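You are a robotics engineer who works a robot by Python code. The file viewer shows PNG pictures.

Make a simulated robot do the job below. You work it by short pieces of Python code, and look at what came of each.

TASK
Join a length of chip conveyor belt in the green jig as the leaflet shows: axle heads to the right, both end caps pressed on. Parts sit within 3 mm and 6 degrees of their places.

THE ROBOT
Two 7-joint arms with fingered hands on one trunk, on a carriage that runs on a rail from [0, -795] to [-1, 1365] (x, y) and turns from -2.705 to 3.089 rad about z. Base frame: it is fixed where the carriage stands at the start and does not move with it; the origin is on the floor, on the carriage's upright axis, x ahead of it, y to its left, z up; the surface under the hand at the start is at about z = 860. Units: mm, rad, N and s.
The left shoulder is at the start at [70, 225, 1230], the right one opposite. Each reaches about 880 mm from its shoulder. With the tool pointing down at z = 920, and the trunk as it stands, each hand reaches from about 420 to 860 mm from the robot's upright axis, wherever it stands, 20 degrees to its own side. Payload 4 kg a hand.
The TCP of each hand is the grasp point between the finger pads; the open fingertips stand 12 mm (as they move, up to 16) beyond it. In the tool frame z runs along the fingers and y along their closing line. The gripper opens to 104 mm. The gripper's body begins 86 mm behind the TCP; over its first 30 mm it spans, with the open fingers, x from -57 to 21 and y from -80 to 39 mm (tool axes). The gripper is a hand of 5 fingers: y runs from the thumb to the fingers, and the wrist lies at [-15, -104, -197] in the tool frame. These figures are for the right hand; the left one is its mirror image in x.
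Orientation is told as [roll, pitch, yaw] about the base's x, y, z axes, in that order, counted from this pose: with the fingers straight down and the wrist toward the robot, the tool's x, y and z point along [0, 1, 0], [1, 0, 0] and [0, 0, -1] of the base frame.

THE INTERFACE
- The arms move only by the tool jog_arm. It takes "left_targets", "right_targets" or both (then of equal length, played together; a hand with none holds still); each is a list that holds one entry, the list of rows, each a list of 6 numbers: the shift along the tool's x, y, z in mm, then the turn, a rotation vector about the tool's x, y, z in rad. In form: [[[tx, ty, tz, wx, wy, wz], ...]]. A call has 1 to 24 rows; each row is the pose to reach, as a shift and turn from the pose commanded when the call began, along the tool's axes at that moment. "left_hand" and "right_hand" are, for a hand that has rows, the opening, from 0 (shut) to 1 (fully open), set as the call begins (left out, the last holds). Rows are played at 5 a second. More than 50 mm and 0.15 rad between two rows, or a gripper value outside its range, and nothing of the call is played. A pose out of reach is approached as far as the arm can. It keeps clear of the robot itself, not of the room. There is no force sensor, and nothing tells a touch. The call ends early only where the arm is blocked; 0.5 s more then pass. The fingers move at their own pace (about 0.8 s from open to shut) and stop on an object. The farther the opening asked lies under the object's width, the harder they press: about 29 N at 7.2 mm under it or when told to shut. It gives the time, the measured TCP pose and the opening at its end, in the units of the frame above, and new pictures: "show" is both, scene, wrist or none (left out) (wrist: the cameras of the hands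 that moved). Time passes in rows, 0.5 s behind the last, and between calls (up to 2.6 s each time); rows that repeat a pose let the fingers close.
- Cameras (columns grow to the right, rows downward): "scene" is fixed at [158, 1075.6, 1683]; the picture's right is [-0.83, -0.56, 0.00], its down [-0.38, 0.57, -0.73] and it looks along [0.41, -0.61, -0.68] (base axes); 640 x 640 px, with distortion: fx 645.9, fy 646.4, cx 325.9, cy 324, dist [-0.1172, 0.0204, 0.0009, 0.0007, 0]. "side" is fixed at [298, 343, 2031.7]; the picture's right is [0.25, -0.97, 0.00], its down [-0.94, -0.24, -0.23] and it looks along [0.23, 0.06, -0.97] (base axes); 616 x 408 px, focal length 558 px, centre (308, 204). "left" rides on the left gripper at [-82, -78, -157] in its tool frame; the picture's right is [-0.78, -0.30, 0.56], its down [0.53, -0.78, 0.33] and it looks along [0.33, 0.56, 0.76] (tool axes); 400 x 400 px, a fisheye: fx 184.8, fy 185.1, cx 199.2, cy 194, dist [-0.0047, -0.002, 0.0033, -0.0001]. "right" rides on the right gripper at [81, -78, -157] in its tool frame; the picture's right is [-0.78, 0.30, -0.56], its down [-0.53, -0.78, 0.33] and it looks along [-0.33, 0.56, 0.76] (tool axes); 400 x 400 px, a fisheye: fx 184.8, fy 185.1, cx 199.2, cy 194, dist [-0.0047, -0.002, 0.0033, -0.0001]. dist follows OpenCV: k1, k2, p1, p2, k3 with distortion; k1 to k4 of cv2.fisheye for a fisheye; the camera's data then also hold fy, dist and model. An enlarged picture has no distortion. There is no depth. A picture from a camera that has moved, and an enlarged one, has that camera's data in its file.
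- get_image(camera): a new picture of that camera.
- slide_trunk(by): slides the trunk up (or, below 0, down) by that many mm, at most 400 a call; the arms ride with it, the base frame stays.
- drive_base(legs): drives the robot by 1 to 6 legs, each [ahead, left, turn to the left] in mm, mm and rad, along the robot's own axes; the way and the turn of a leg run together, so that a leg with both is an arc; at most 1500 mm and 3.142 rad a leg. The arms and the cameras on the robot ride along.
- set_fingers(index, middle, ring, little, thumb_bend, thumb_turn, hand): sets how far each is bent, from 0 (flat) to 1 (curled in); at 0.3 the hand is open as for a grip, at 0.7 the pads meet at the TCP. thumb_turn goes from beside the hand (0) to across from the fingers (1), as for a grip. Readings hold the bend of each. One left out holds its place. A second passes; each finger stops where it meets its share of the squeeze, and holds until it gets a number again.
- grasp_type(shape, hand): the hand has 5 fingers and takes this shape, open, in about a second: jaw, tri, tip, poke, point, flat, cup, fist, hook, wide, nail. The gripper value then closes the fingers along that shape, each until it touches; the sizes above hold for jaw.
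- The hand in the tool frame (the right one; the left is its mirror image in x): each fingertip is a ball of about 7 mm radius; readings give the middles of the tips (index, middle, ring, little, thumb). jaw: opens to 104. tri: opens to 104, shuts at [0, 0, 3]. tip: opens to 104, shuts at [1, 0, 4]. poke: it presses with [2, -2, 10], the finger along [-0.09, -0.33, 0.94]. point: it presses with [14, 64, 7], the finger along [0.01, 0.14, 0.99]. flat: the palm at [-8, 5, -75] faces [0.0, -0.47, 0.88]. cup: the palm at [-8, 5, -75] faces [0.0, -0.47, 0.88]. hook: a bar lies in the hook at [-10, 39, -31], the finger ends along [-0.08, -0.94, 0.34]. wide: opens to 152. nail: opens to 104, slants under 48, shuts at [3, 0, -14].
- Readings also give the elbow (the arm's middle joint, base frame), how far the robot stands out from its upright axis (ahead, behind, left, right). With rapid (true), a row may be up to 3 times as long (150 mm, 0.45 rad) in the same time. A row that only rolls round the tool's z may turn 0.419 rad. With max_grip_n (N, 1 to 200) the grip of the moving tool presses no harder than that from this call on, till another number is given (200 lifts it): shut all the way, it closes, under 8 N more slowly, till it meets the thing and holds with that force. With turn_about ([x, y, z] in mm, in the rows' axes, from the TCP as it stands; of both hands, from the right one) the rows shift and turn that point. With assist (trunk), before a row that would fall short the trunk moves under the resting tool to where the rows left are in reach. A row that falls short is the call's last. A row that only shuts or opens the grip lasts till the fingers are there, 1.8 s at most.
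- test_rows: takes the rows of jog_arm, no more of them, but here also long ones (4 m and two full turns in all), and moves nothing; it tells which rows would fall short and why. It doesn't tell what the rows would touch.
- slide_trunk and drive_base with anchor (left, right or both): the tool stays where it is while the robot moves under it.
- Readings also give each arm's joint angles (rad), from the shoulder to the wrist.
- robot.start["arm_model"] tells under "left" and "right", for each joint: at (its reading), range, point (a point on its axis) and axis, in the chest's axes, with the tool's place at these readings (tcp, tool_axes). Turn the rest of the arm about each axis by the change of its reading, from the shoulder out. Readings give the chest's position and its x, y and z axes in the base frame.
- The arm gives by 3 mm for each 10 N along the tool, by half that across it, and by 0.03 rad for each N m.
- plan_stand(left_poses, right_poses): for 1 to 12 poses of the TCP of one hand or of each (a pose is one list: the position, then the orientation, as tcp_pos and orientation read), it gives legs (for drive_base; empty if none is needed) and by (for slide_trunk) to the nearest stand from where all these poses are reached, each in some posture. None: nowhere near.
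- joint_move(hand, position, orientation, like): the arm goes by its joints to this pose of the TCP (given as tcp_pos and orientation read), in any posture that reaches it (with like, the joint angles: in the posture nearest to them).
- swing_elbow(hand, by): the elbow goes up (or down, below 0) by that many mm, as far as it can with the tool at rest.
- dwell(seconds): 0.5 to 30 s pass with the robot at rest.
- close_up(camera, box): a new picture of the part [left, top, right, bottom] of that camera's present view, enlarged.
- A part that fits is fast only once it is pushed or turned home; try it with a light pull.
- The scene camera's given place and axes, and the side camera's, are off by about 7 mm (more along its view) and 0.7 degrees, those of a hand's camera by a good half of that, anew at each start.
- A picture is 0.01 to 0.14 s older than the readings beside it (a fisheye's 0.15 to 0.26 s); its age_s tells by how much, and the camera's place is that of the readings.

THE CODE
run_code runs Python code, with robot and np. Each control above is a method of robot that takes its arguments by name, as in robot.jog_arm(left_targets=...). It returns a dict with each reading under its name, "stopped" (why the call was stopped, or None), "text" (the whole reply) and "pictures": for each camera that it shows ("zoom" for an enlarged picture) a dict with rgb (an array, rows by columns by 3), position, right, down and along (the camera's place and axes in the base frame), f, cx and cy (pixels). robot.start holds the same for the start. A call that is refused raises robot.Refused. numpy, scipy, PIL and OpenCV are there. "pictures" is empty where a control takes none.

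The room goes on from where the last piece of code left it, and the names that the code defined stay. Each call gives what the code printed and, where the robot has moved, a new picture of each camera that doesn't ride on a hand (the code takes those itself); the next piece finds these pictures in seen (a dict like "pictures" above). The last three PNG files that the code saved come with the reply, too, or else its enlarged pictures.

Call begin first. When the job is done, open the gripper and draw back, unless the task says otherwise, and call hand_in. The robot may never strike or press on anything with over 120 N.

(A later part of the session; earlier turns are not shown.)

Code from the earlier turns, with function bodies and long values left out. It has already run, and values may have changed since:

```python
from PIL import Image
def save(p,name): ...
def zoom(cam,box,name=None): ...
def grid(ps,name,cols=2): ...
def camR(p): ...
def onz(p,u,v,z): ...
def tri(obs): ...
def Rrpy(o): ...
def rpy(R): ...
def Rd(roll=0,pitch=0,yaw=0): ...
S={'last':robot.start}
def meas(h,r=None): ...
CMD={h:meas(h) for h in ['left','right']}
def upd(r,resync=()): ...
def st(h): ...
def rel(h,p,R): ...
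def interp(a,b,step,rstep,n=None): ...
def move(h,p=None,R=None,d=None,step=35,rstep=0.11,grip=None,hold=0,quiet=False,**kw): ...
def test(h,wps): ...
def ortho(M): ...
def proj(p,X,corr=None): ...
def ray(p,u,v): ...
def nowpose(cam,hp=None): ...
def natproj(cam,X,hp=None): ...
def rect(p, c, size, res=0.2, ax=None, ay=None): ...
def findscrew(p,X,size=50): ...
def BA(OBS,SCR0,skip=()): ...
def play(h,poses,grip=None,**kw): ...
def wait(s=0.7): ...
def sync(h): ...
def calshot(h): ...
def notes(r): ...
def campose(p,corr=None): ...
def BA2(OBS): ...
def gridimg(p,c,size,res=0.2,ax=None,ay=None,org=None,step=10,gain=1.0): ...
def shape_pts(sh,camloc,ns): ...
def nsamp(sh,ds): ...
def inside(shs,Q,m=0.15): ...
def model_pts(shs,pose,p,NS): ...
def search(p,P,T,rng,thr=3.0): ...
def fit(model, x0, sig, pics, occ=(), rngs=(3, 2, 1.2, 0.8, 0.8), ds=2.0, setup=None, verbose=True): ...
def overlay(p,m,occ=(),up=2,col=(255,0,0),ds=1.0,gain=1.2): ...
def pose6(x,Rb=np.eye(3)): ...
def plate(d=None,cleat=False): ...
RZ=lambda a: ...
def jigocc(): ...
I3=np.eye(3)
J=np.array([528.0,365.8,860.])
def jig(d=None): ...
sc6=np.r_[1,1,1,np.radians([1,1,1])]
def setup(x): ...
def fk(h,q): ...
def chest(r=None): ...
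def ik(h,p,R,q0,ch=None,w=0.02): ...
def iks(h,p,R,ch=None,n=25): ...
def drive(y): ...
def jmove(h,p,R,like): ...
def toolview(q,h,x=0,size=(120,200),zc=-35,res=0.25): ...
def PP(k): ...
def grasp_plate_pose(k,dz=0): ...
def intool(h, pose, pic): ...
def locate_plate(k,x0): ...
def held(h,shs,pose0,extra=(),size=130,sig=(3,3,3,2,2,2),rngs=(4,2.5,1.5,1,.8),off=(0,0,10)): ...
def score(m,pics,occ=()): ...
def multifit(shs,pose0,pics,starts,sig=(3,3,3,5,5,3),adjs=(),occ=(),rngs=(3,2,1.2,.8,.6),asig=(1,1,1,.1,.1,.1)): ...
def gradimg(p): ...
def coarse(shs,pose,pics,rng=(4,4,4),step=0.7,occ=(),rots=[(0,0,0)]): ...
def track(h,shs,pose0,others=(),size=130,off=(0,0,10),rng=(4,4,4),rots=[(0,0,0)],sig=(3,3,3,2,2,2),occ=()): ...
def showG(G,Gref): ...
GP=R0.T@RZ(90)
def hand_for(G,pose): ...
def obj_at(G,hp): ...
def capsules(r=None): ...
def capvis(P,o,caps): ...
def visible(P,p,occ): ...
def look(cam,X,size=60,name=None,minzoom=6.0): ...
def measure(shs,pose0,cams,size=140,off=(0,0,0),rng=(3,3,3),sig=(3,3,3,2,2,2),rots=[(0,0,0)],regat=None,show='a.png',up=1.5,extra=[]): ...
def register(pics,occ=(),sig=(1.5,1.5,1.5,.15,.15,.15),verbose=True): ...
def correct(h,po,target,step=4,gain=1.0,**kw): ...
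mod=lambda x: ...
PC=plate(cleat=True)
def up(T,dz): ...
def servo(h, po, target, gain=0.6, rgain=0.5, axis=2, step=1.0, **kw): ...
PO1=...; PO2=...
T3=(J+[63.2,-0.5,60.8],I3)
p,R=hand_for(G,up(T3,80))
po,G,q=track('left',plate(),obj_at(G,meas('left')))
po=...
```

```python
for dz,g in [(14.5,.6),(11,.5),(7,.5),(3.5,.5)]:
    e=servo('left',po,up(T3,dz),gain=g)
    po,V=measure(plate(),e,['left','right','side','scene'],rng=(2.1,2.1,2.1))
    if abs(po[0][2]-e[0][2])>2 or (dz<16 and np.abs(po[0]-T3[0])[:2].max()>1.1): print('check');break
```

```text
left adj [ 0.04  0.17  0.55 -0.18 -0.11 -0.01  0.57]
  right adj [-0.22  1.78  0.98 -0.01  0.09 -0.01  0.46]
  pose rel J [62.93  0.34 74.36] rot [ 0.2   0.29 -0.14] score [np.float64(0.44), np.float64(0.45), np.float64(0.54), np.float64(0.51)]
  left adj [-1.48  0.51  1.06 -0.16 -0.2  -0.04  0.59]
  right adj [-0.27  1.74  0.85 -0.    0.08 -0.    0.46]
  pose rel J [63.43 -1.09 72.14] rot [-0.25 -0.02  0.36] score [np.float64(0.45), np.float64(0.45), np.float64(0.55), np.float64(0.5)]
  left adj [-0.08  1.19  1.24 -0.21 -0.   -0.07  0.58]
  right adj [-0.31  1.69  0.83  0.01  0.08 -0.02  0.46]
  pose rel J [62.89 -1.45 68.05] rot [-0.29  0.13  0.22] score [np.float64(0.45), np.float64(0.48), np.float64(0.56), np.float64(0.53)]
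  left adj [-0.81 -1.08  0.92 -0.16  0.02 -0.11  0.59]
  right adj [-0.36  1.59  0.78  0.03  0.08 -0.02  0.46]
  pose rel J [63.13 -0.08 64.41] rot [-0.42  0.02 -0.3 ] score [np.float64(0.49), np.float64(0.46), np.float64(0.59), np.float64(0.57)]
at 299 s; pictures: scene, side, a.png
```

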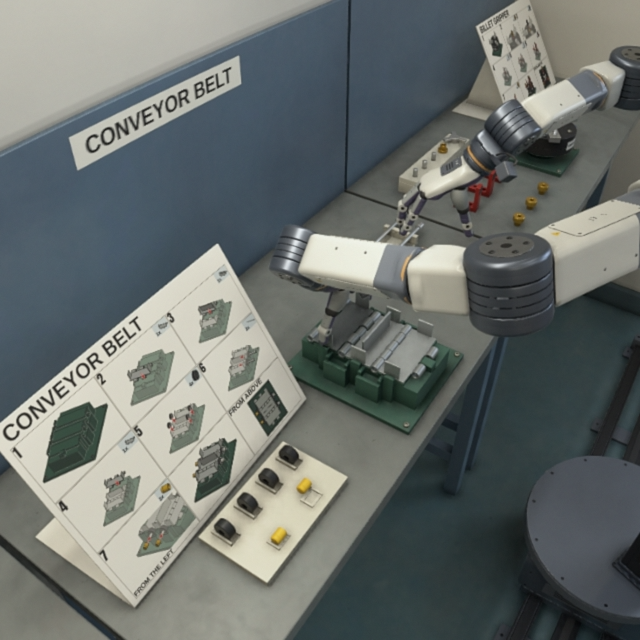

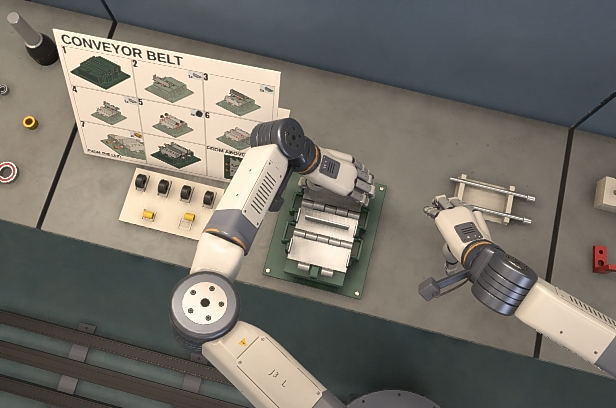

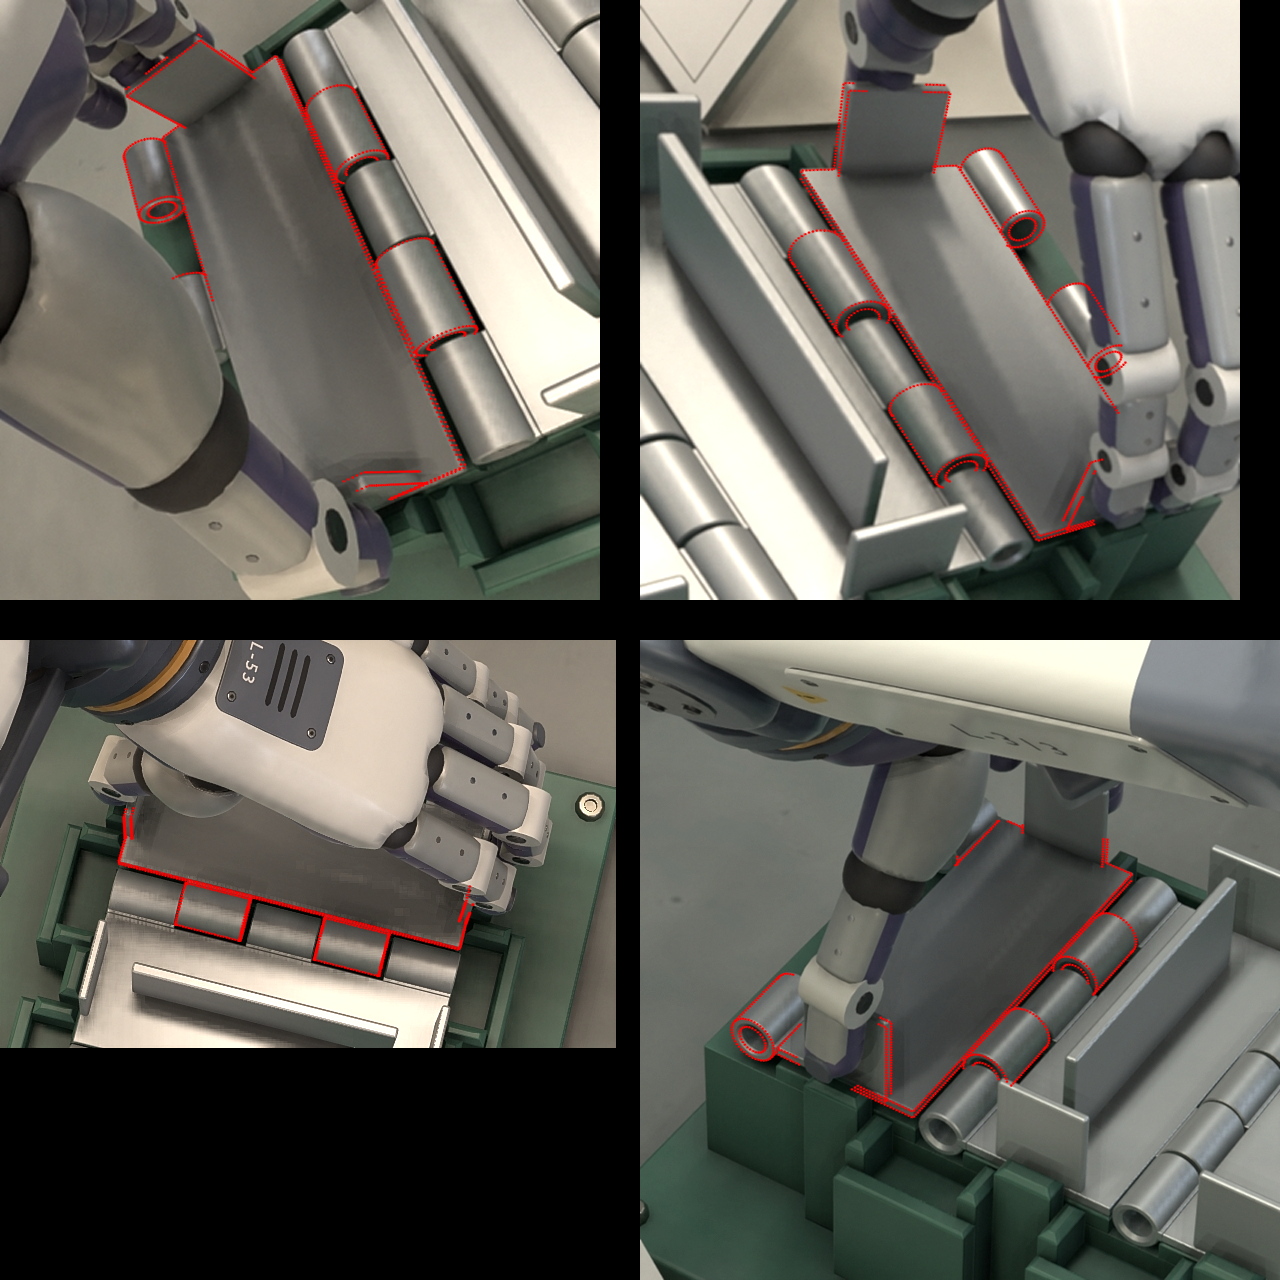

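```python
e=servo('left',po,up(T3,-0.5),gain=0.4)
po,V=measure(plate(),T3,['left','right','side','scene'],rng=(1.4,1.4,1.4),show=None)
if po[0][2]-J[2]<61.5:
    move('left',grip=0.88,hold=5); move('left',d=[0,0,45],step=6); move('left',d=[0,0,60],step=25)
    move('left',[480,520,1100],Rd(0,0,-50)); wait(1)
    PO3,V=measure(plate(),T3,['left','right','side','scene'],rng=(1.4,1.4,1.4),show=None)
    PLACED=[(plate(),PO1),(plate(),PO3)]
    PO2,V=measure(PC,PO2,['left','right','side','scene'],rng=(1.4,1.4,1.4),size=200)
    PLACED=[(plate(),PO1),(PC,PO2),(plate(),PO3)]
```

```text
left adj [-1.72  0.67  0.94 -0.07 -0.08 -0.04  0.59]
  right adj [-0.32  1.62  0.67  0.03  0.07  0.    0.46]
  pose rel J [62.78 -0.38 60.64] rot [ 0.07 -0.27 -0.24] score [np.float64(0.44), np.float64(0.42), np.float64(0.55), np.float64(0.47)]
left pos [590.7 364.8 937.8] rpy [  0.74  -1.15 -90.58] err [ 2.15 -0.43  1.72] [ 0.15  0.01 -0.41] gap 133.8
left pos [590.9 365.1 982.5] rpy [  0.74  -1.15 -90.58] err [ 2.35 -0.13  1.42] [ 0.15  0.01 -0.41] gap 133.8
left pos [ 589.9  365.3 1041.9] rpy [  0.74  -1.15 -90.58] err [1.35 0.07 0.82] [ 0.15  0.01 -0.41] gap 133.8
left pos [ 482.   518.4 1099.9] rpy [  0.11  -0.34 -50.08] err [ 2.  -1.6 -0.1] [-0.19 -0.31 -0.08] gap 133.8
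  left adj [ 1.4   2.07 -0.65 -0.25 -0.02 -0.07  0.59]
  right adj [-0.08  1.6   0.74  0.01  0.08  0.01  0.48]
  pose rel J [62.95 -0.34 60.64] rot [-0.12  0.14 -0.32] score [np.float64(0.35), np.float64(0.54), np.float64(0.65), np.float64(0.53)]
  left adj [ 1.45  1.8  -0.4  -0.22  0.01 -0.03  0.55]
  right adj [0.02 1.57 0.83 0.01 0.09 0.01 0.44]
  pose rel J [ 0.66 -0.4  61.06] rot [-0.24 -0.06 -0.12] score [np.float64(0.32), np.float64(0.39), np.float64(0.58), np.float64(0.42)]
at 310 s; pictures: scene, side, a.png
```

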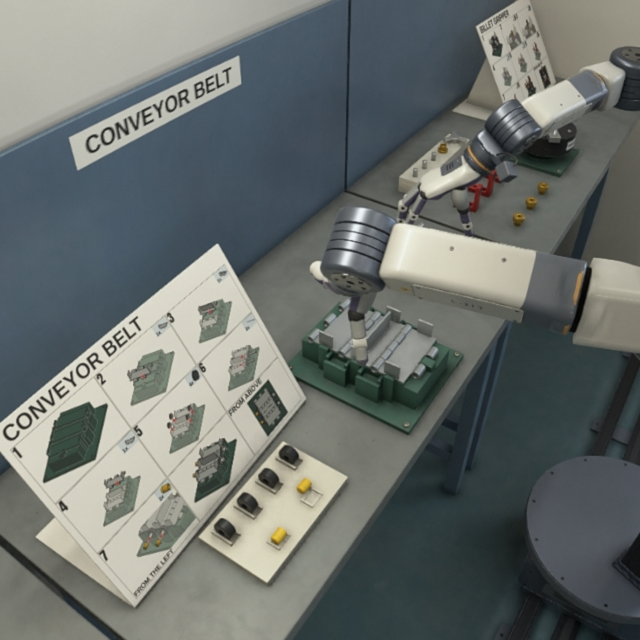

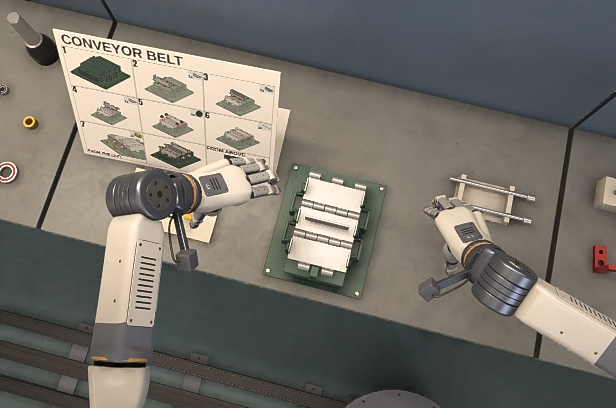

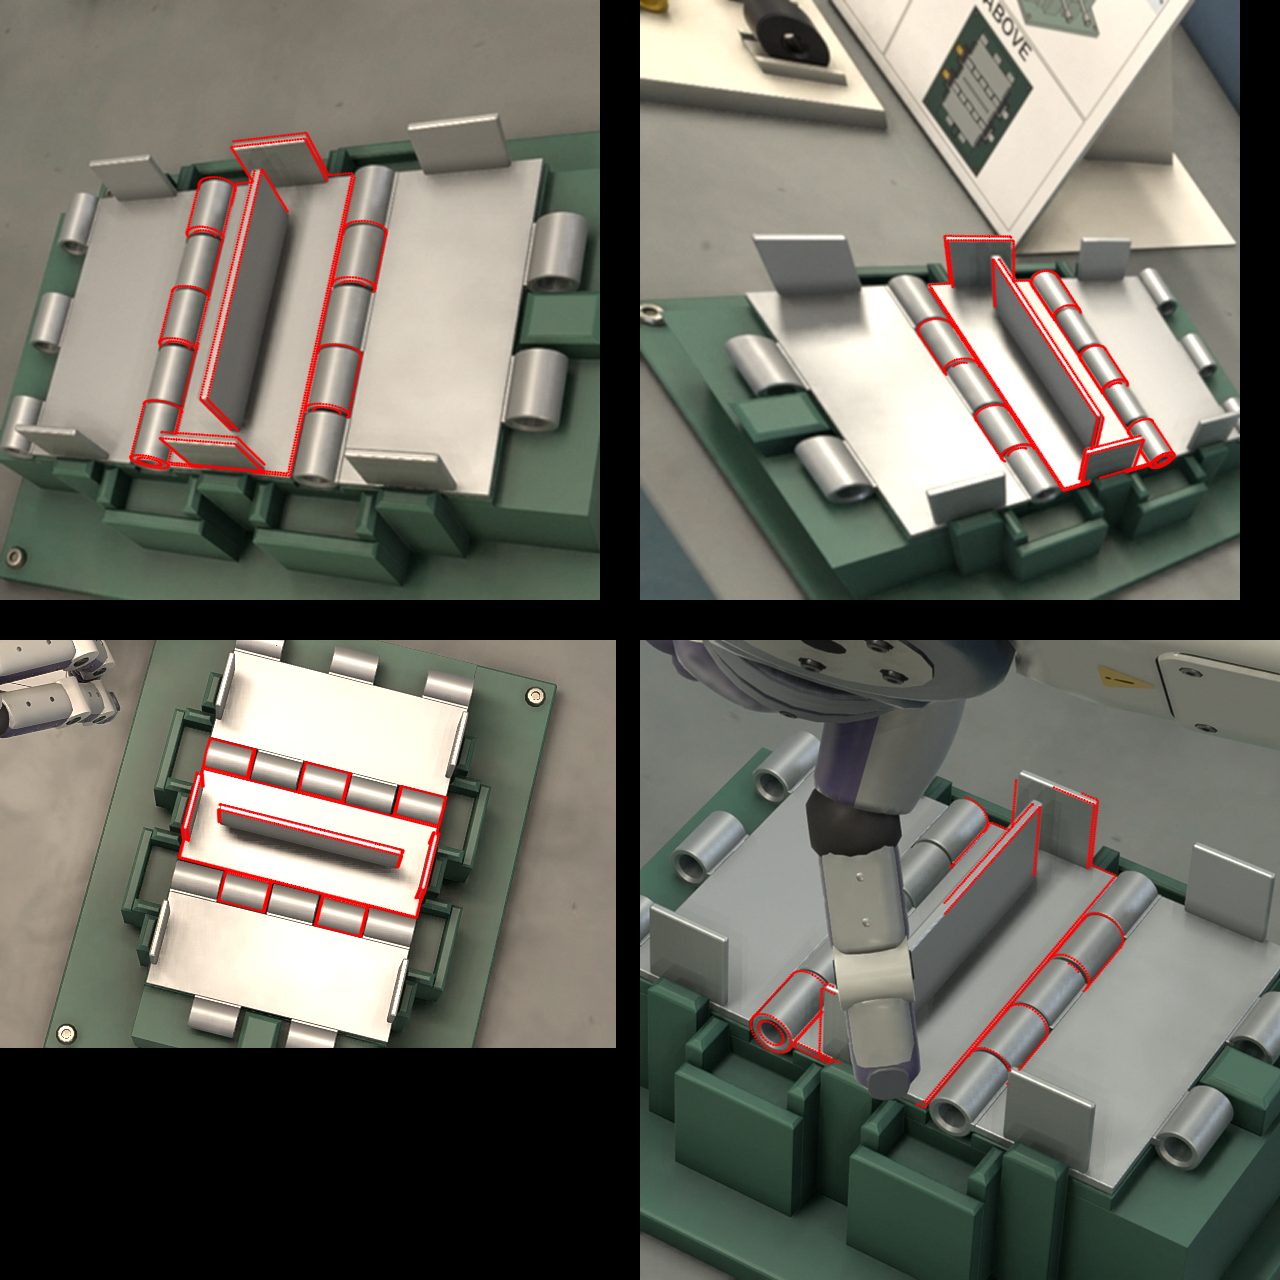

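```python
move('right',[450,-60,1140],Rd(0,0,0)); move('left',[450,400,1160],Rd(0,0,-40))
hd=np.arctan2(S['last']['chest axes'][0][1],S['last']['chest axes'][0][0]);print(hd)
upd(robot.drive_base(legs=[[0,0,float(-hd)]]));wait(.5);drive(400)
move('left',[380,900,1160],Rd(0,0,-20)); wait(1)
print(S['last']['text'])
TS=look('side',[520,680,880],150); TC=[look('scene',[520,y,880],60) for y in (630,730)]
Image.fromarray(gridimg(TS,[515,680,888],(150,220),0.15,gain=1.0)).save('a.png')
grid(TC,'b.png')
```

```text
right pos [ 449.   -61.3 1141.8] rpy [-0.29  0.    0.06] err [-1.  -1.3  1.8] [-0.29 -0.    0.06] gap 103.6
left pos [ 452.4  400.7 1163.4] rpy [  0.17   0.17 -40.22] err [2.4 0.7 3.4] [ 0.24  0.02 -0.22] gap 133.8
-0.35790453520619364
chest [-0.8, 395.3, 1246.7] []
left pos [ 380.8  897.9 1159.2] rpy [  0.29   0.17 -19.82] err [ 0.8 -2.1 -0.8] [0.33 0.06 0.18] gap 133.8
clock: 322.0
left_tcp_pos: [379.1, 897.4, 1160.1]
left_orientation: [0.005, 0.002, -0.346]
left_finger_gap: 133.8
left_shape: wide
left_bend: [0.22, 0.22, 0.2, 0.11, 0.0, 1.0]
left_fingertips: [[-5.3, 73.6, -6.8], [10.5, 74.5, -5.6], [28.5, 74.0, -9.0], [43.1, 70.6, -30.3], [0.7, -74.6, -6.8]]
left_joint angles: [0.977, 2.004, -0.855, 1.939, 2.07, -1.026, -0.375]
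left_elbow: [-32.1, 934.2, 1330.6]
right_tcp_pos: [443.8, 493.5, 1139.5]
right_orientation: [-0.004, 0.0, 0.365]
right_finger_gap: 103.6
right_shape: jaw
right_bend: [0.3, 0.3, 0.3, 0.3, 0.3, 0.97]
right_fingertips: [[6.3, 57.4, 3.3], [-10.8, 58.3, 4.2], [-28.2, 60.1, 0.2], [-43.7, 56.4, -19.2], [-0.3, -59.6, 1.9]]
right_joint angles: [1.77, 0.192, -1.468, 1.963, -1.976, 1.531, -1.721]
right_elbow: [402.3, 130.0, 1315.9]
trunk travel left (down, up): [-743.0, 197.0]
robot x, y, heading: [1.6, 395.2, 0.005]
stands out: [522.0, 228.0, 1191.0, 1411.0]
chest position: [0.0, 395.8, 1246.5]
chest axes: [[1.0, 0.0057, -0.0001], [-0.0057, 1.0, 0.0], [0.0001, 0.0, 1.0]]
at 322 s; pictures: scene, side, a.png, b.png
```

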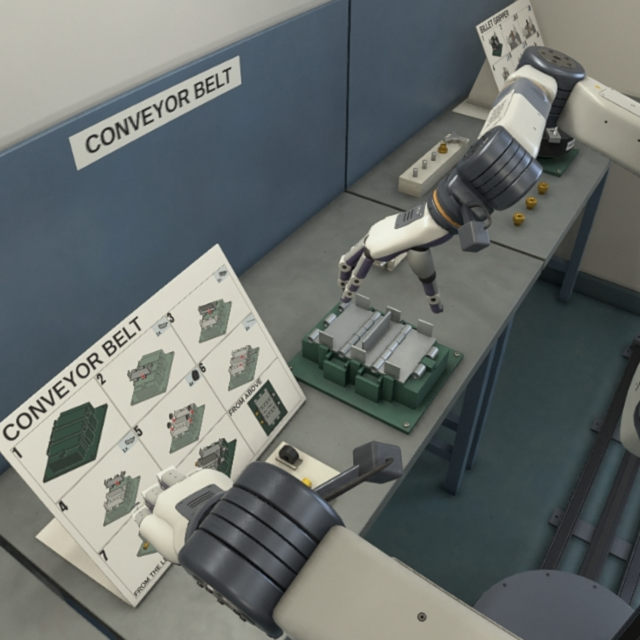

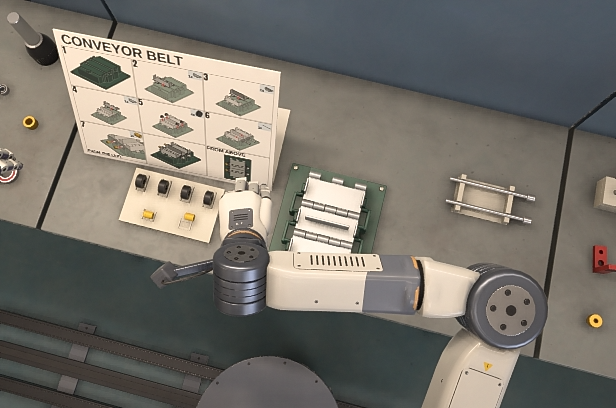

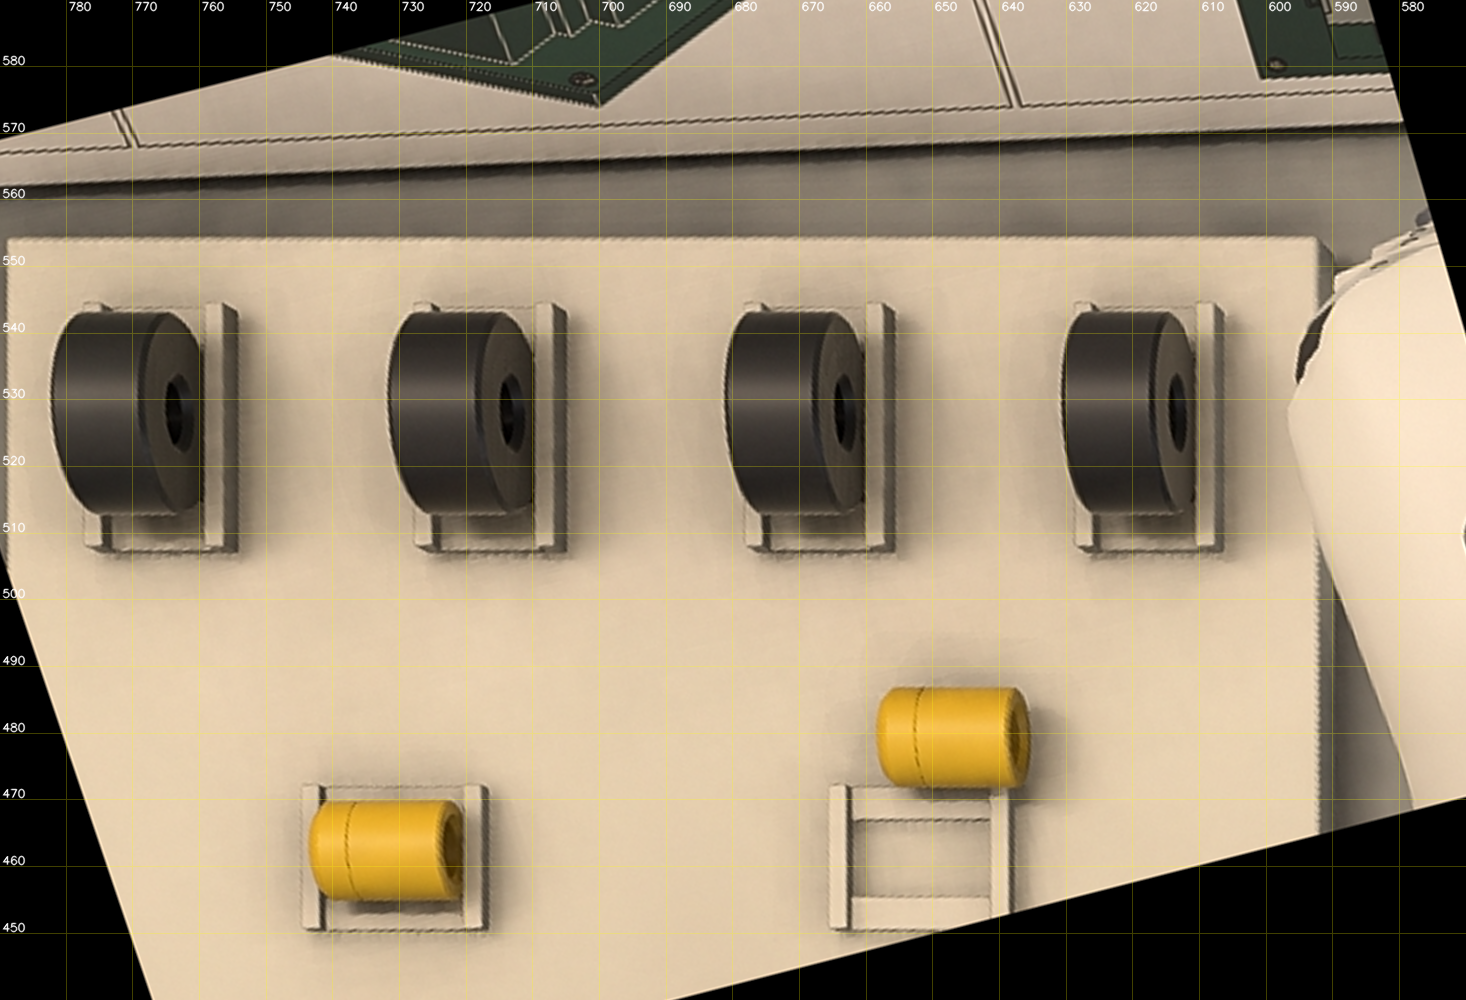

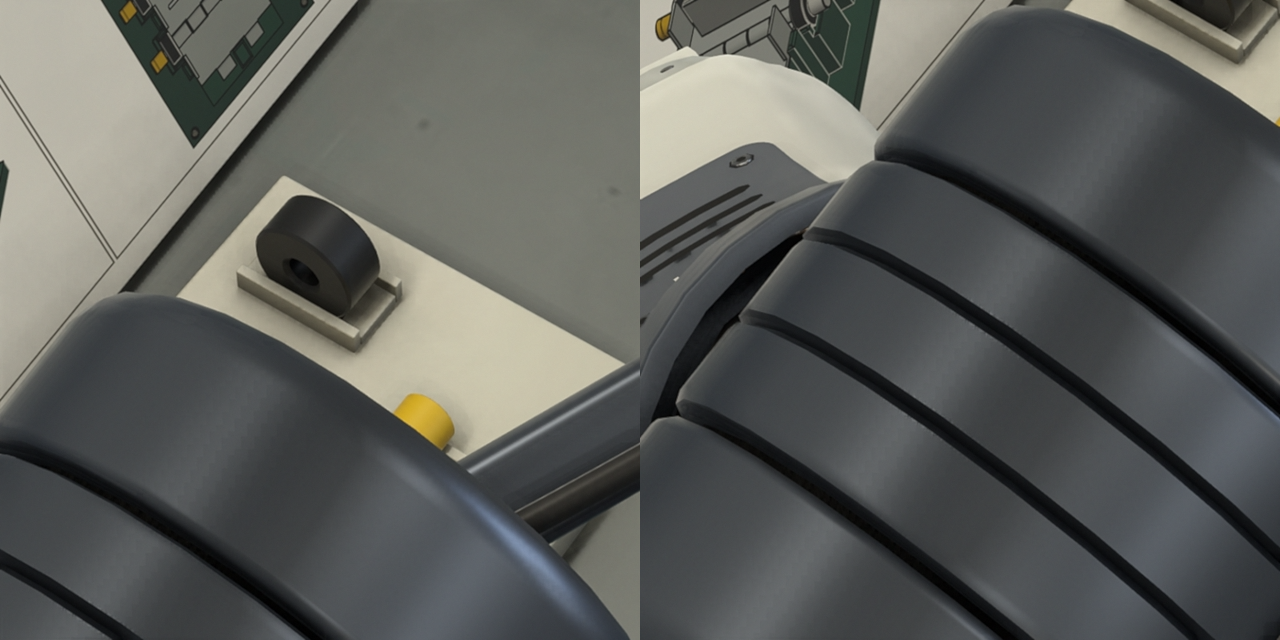

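```python
move('right',[470,200,1030],Rd(0,0,35))
move('left',[470,760,1030],Rd(0,0,-10))
ims=[]
for shp in ['tip','nail']:
    r=upd(robot.grasp_type(shape=shp,hand='left'))
    for g in [0.42,0.28,0.14]:
        move('left',grip=g,hold=5,quiet=True);wait(.6);r=S['last'];print(shp,g,r['left_fingertips'],r['left_bend'],r['left_finger_gap'])
        p,R=meas('left')
        if g==0.28: ims+=[look('left',p+R@[0,0,-15],110),look('right',p+R@[0,0,-35],110)]
grid(ims,'a.png',2)
RP=np.array([[528,y,888.] for y in (621,671,721,771)])
TL=[look('left',X,70) for X in list(RP)+[[479,647,880],[462,731,882]]]
grid(TL,'b.png',3)
```

```text
right pos [ 471.9  198.9 1031.3] rpy [-0.29 -0.06 35.07] err [ 1.9 -1.1  1.3] [-0.2  -0.21  0.06] gap 103.6
left pos [ 470.9  759.8 1028.6] rpy [ 0.06  0.11 -9.97] err [ 0.9 -0.2 -1.4] [0.08 0.1  0.03] gap 133.8
tip 0.42 [[-0.6, 29.0, 4.2], [8.8, -3.8, -47.4], [24.6, -6.9, -54.2], [35.5, -7.9, -61.9], [0.0, -30.6, 3.0]] [0.53, 0.93, 0.95, 0.96, 0.54, 1.0] 43.1
tip 0.28 [[-0.2, 21.9, 4.0], [8.8, -3.8, -47.4], [24.6, -6.9, -54.2], [37.2, -8.9, -62.2], [-0.4, -22.1, 3.2]] [0.58, 0.93, 0.95, 0.96, 0.59, 1.0] 28.7
tip 0.14 [[-1.2, 13.7, 3.9], [8.8, -3.8, -47.4], [24.6, -6.9, -54.2], [36.1, -8.4, -62.5], [0.3, -14.8, 2.6]] [0.64, 0.93, 0.95, 0.96, 0.65, 1.0] 12.9
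nail 0.42 [[-1.0, 29.0, -14.1], [8.8, -3.8, -47.4], [24.6, -6.9, -54.2], [37.3, -7.5, -61.3], [-1.2, -28.6, -14.9]] [0.62, 0.93, 0.95, 0.96, 0.41, 1.0] 44.1
nail 0.28 [[-1.9, 20.7, -14.0], [8.8, -3.8, -47.4], [25.0, -7.1, -55.9], [37.9, -8.7, -63.1], [-2.6, -23.3, -14.9]] [0.71, 0.93, 0.95, 0.96, 0.5, 1.0] 29.4
nail 0.14 [[-3.5, 15.2, -14.8], [8.8, -3.8, -47.4], [25.0, -7.1, -55.9], [37.9, -8.7, -63.1], [-2.0, -15.0, -14.8]] [0.73, 0.93, 0.95, 0.96, 0.5, 1.0] 15.1
at 346 s; pictures: scene, side, a.png, b.png
```

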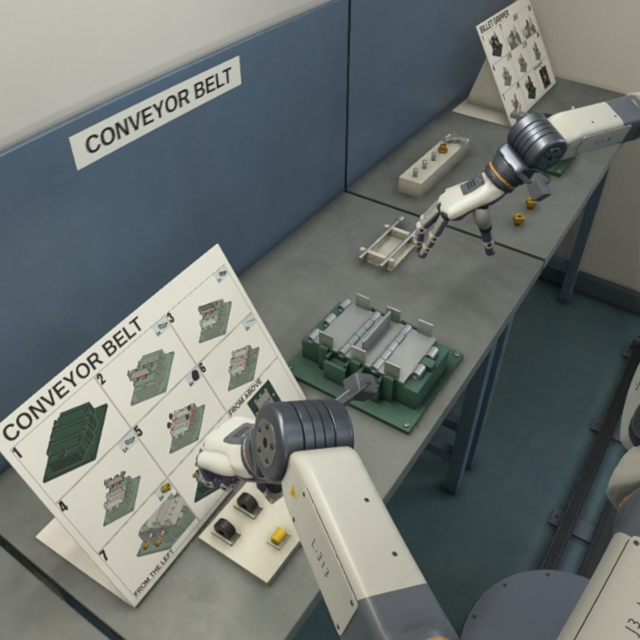

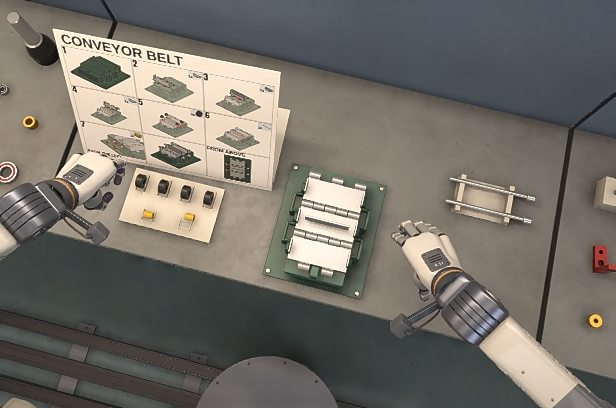

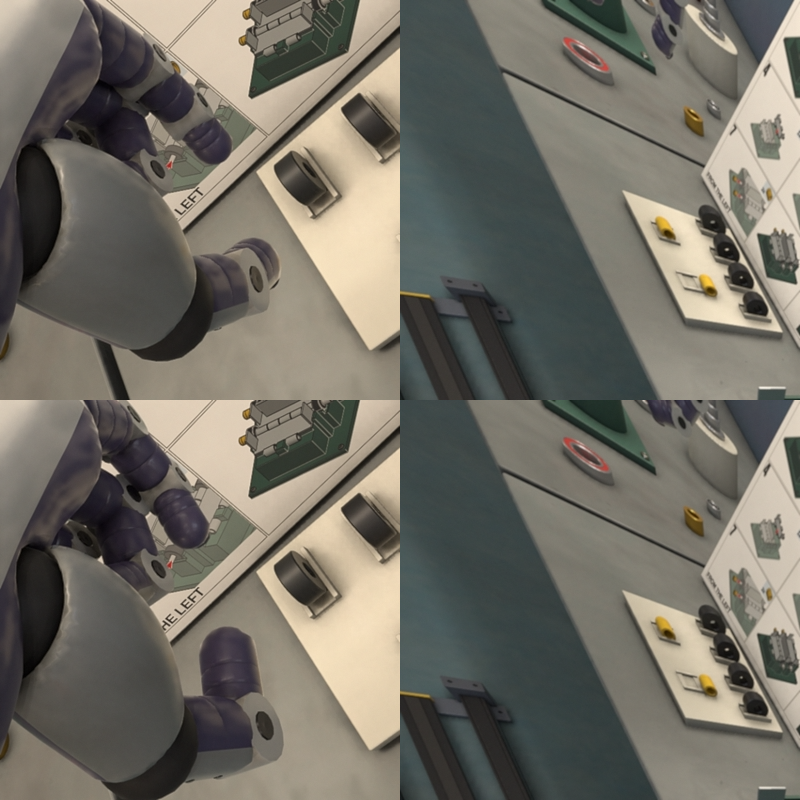

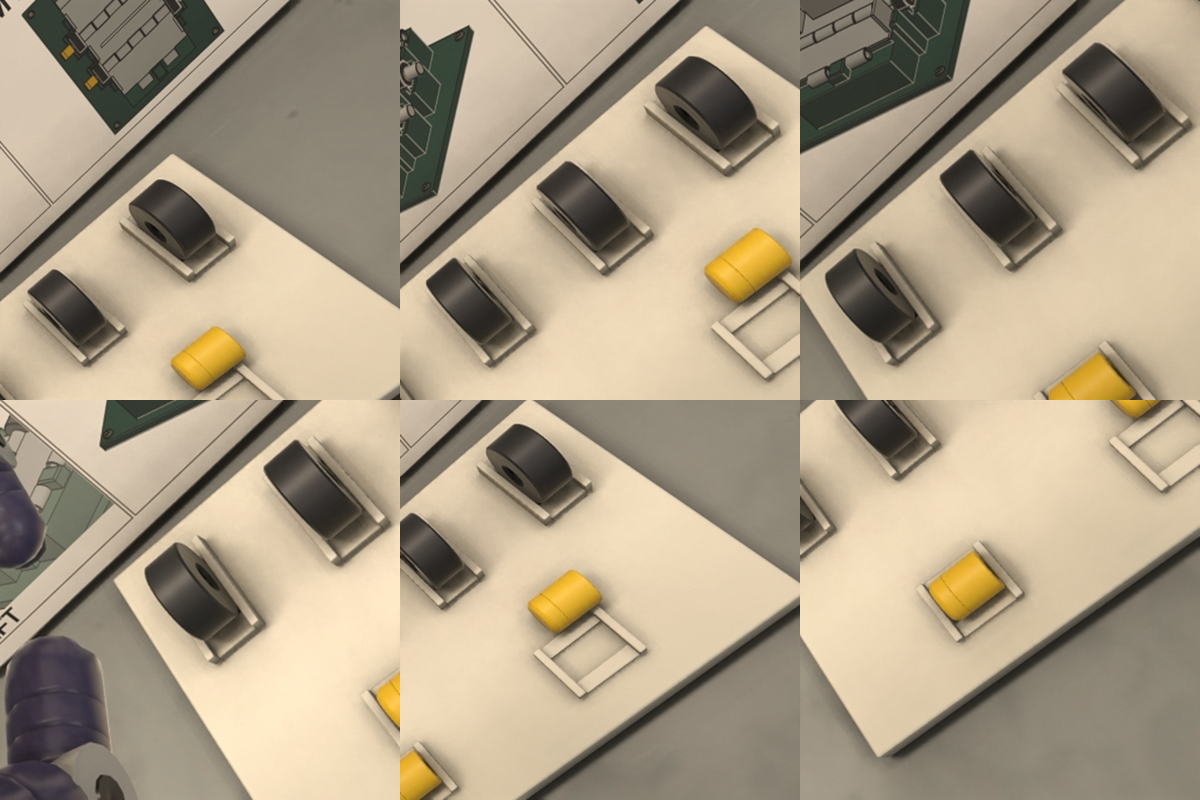

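```python
RD=np.array([15,6.9,4.6]); CD=np.array([7.5,10,4.0])
def roller(d=None): return [('c',(0,0,0),RD if d is None else d)]
def cap(d=None): return [('c',(0,0,0),CD if d is None else d)]
TS2=[look('side',[500,y,880],60) for y in (645,745)]
def setup(x):
    for p in TL: p['adj']=x[-6:]*sc6
mod=lambda x:[(roller(x[12:15]),(x[3*i:3*i+3],I3)) for i in range(4)]+[(cap(x[21:24]),(x[15+3*i:18+3*i],I3)) for i in range(2)]
x=fit(mod,np.r_[RP.ravel(),RD,479.3,647,881,462.3,731.5,881,CD,np.zeros(6)],np.r_[np.full(12,3.),.5,.5,.5,np.full(6,3.),.5,1,.5,1,1,1,.1,.1,.1],TL+TS2+[TC[0]],setup=setup,rngs=(3,2,1.2,.8,.6),ds=1.5)
grid([overlay(p,mod(x),up=1.5) for p in [TL[1],TL[3],TL[4]]]+[overlay(p,mod(x),up=1) for p in TS2+[TC[0]]],'a.png',3)
XT=x
# tops of posts / walls on the right side
RV=[look('right',J+[a,-68,55],70) for a in(-31.5,31.5)];ex=[look('right',J+[a,0,40],170) for a in(-55,55)]
print(register(RV+ex,occ=PLACED,verbose=False))
SV=look('side',J+[0,-68,55],60)
ims=[]
for z in [64,58,50]:
    ims+=[gridimg(p,J+[-25,-72,z],(70,36),0.1,org=J,step=5,gain=1.8) for p in (SV,RV[0])]
grid(ims,'b.png',6)
```

```text
fit n 3097 of 3353 med 0.124 x [528.45 620.39 886.93 528.4  670.33 886.81 528.36 720.26 886.81 528.1  769.82 887.76  14.62   6.9    5.59 480.24 647.18 882.52 463.19 731.43 882.62   7.37
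  10.66   4.28   0.66  -0.26  -0.03  -0.17  -0.05  -0.03] sd [0.18 0.21 0.86 0.18 0.24 0.86 0.18 0.29 0.88 0.21 0.35 0.93 0.03 0.01 0.06 0.14 0.23 0.87 0.14 0.3  0.92 0.02 0.04 0.16 0.45 0.42 0.66 0.06 0.09 0.04]
[ 0.09  0.89  1.41 -0.15  0.07  0.    0.48]
at 346 s; pictures: a.png
```

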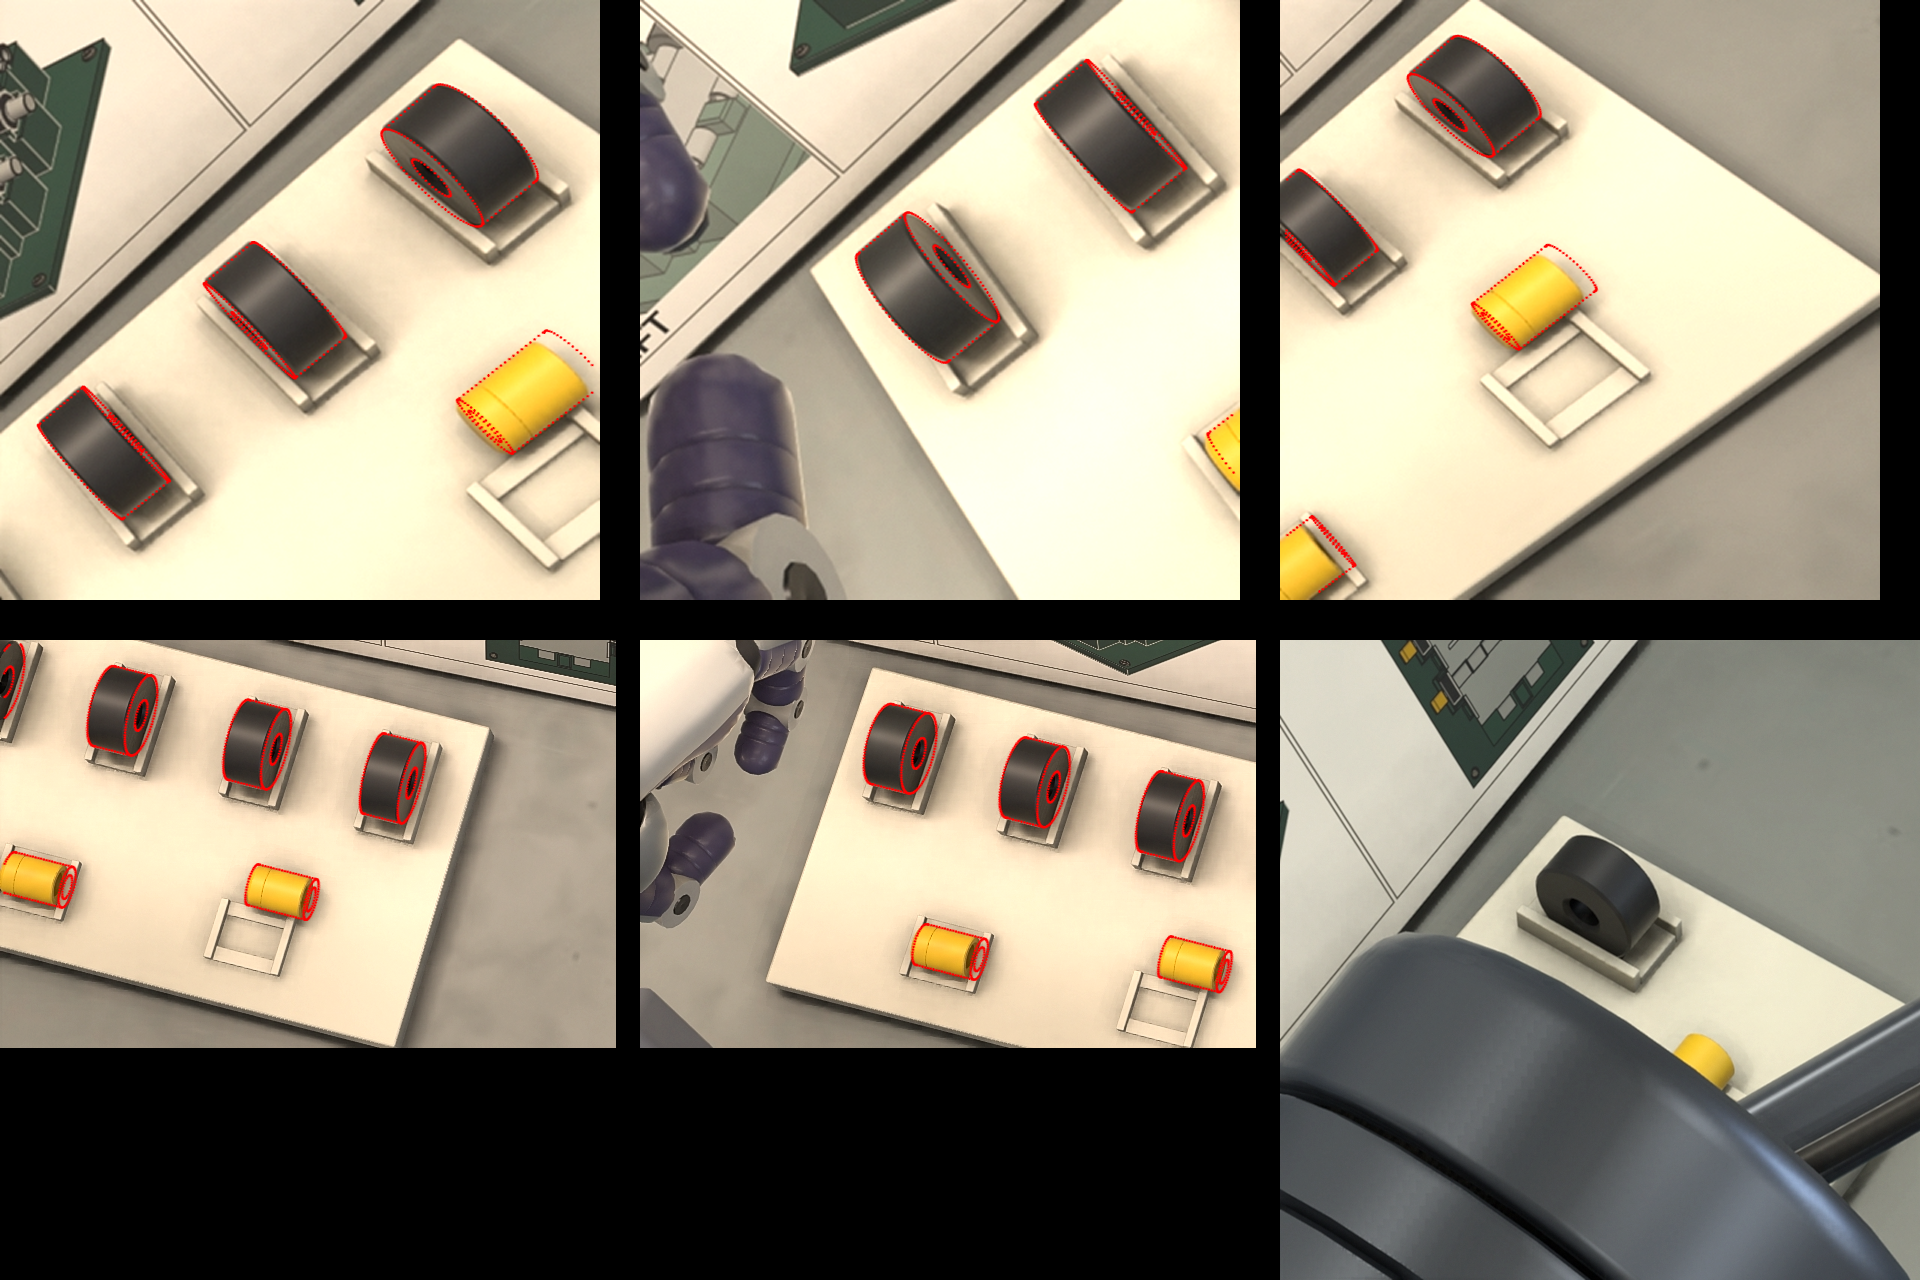

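View /workdir/runs/start0/b.png

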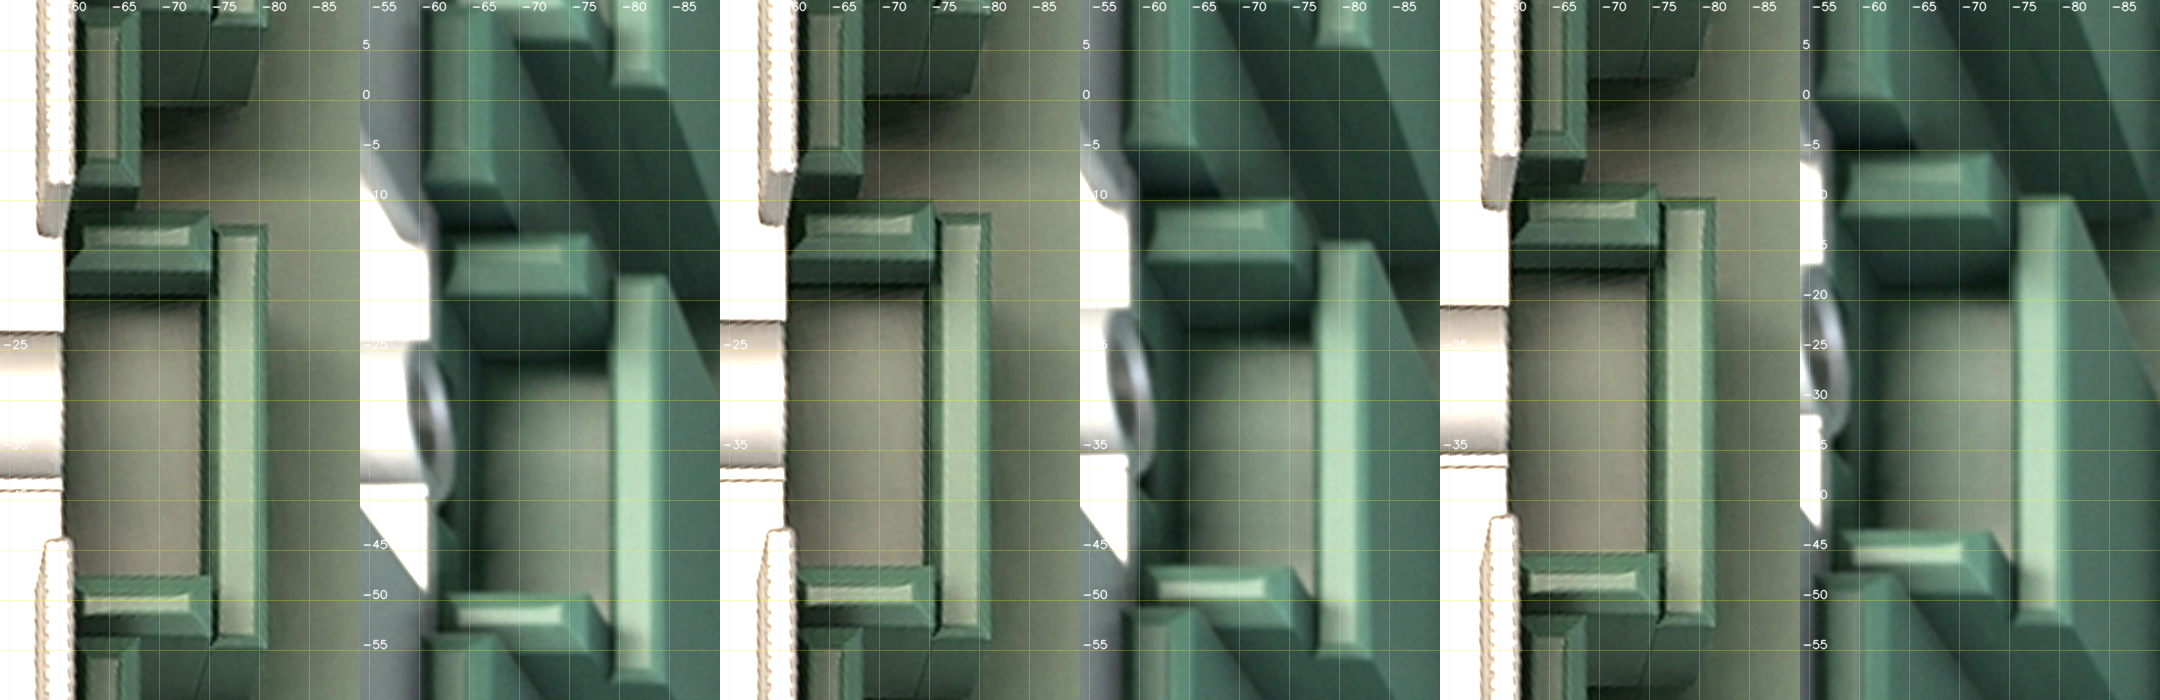

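```python
RD=np.array([14.8,6.9,5.4]);CD=np.array([7.4,9.3,4.3])
RP=np.array([[528.4,620.4,887],[528.4,670.3,887],[528.4,720.3,887],[528.2,770,887]])
TIPC=np.array([-0.3,0,3.6])
upd(robot.grasp_type(shape='tip',hand='left'))
def roller_hand(X,side):
    R=Rd(-20*side,0,0); return np.array(X)+[0,1.3*side,6.0]-R@TIPC,R
def relpos(h,shs,X,Rm=I3,size=60,rng=(4,4,4),sig=(3,3,3,.3,.01,.3),rots=[(0,0,0)],occ=()):
    # object position relative to the TCP, in base axes, by the hand's own camera
    po,G,q=track(h,shs,(np.array(X,float),Rm),size=size,off=(0,0,0),rng=rng,sig=sig,rots=rots,occ=occ)
    return po,G,q
k=0;side=1
p,R=roller_hand(RP[k],side)
move('left',p+[-20,0,110],R,grip=0.42); move('left',p+[0,0,25],R,step=15); wait(1)
po,G,q=relpos('left',roller(),RP[k]); want=R.T@(RP[k]-p); print(G[0],want,R@(G[0]-want))
qs=look('side',RP[k],60);qc=look('scene',RP[k]+[0,0,20],60)
grid([overlay(q,[(roller(),po)],up=1.5),overlay(qs,[(roller(),(RP[k],I3))],up=1),qc],'a.png',3)
```

```text
left pos [ 509.4  623.  1004. ] rpy [-20.23  -0.06  -0.17] err [ 1.   -0.21 -2.28] [-0.23 -0.06 -0.17] gap 43.0
left pos [530.3 623.2 919. ] rpy [-20.23  -0.06  -0.23] err [ 1.9  -0.01 -2.28] [-0.23 -0.06 -0.23] gap 43.0
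[ 9.22 -2.46 30.85] [0.53 0.   9.68] [ -2.46   0.93 -22.86]
at 351 s; pictures: scene, side, a.png
```

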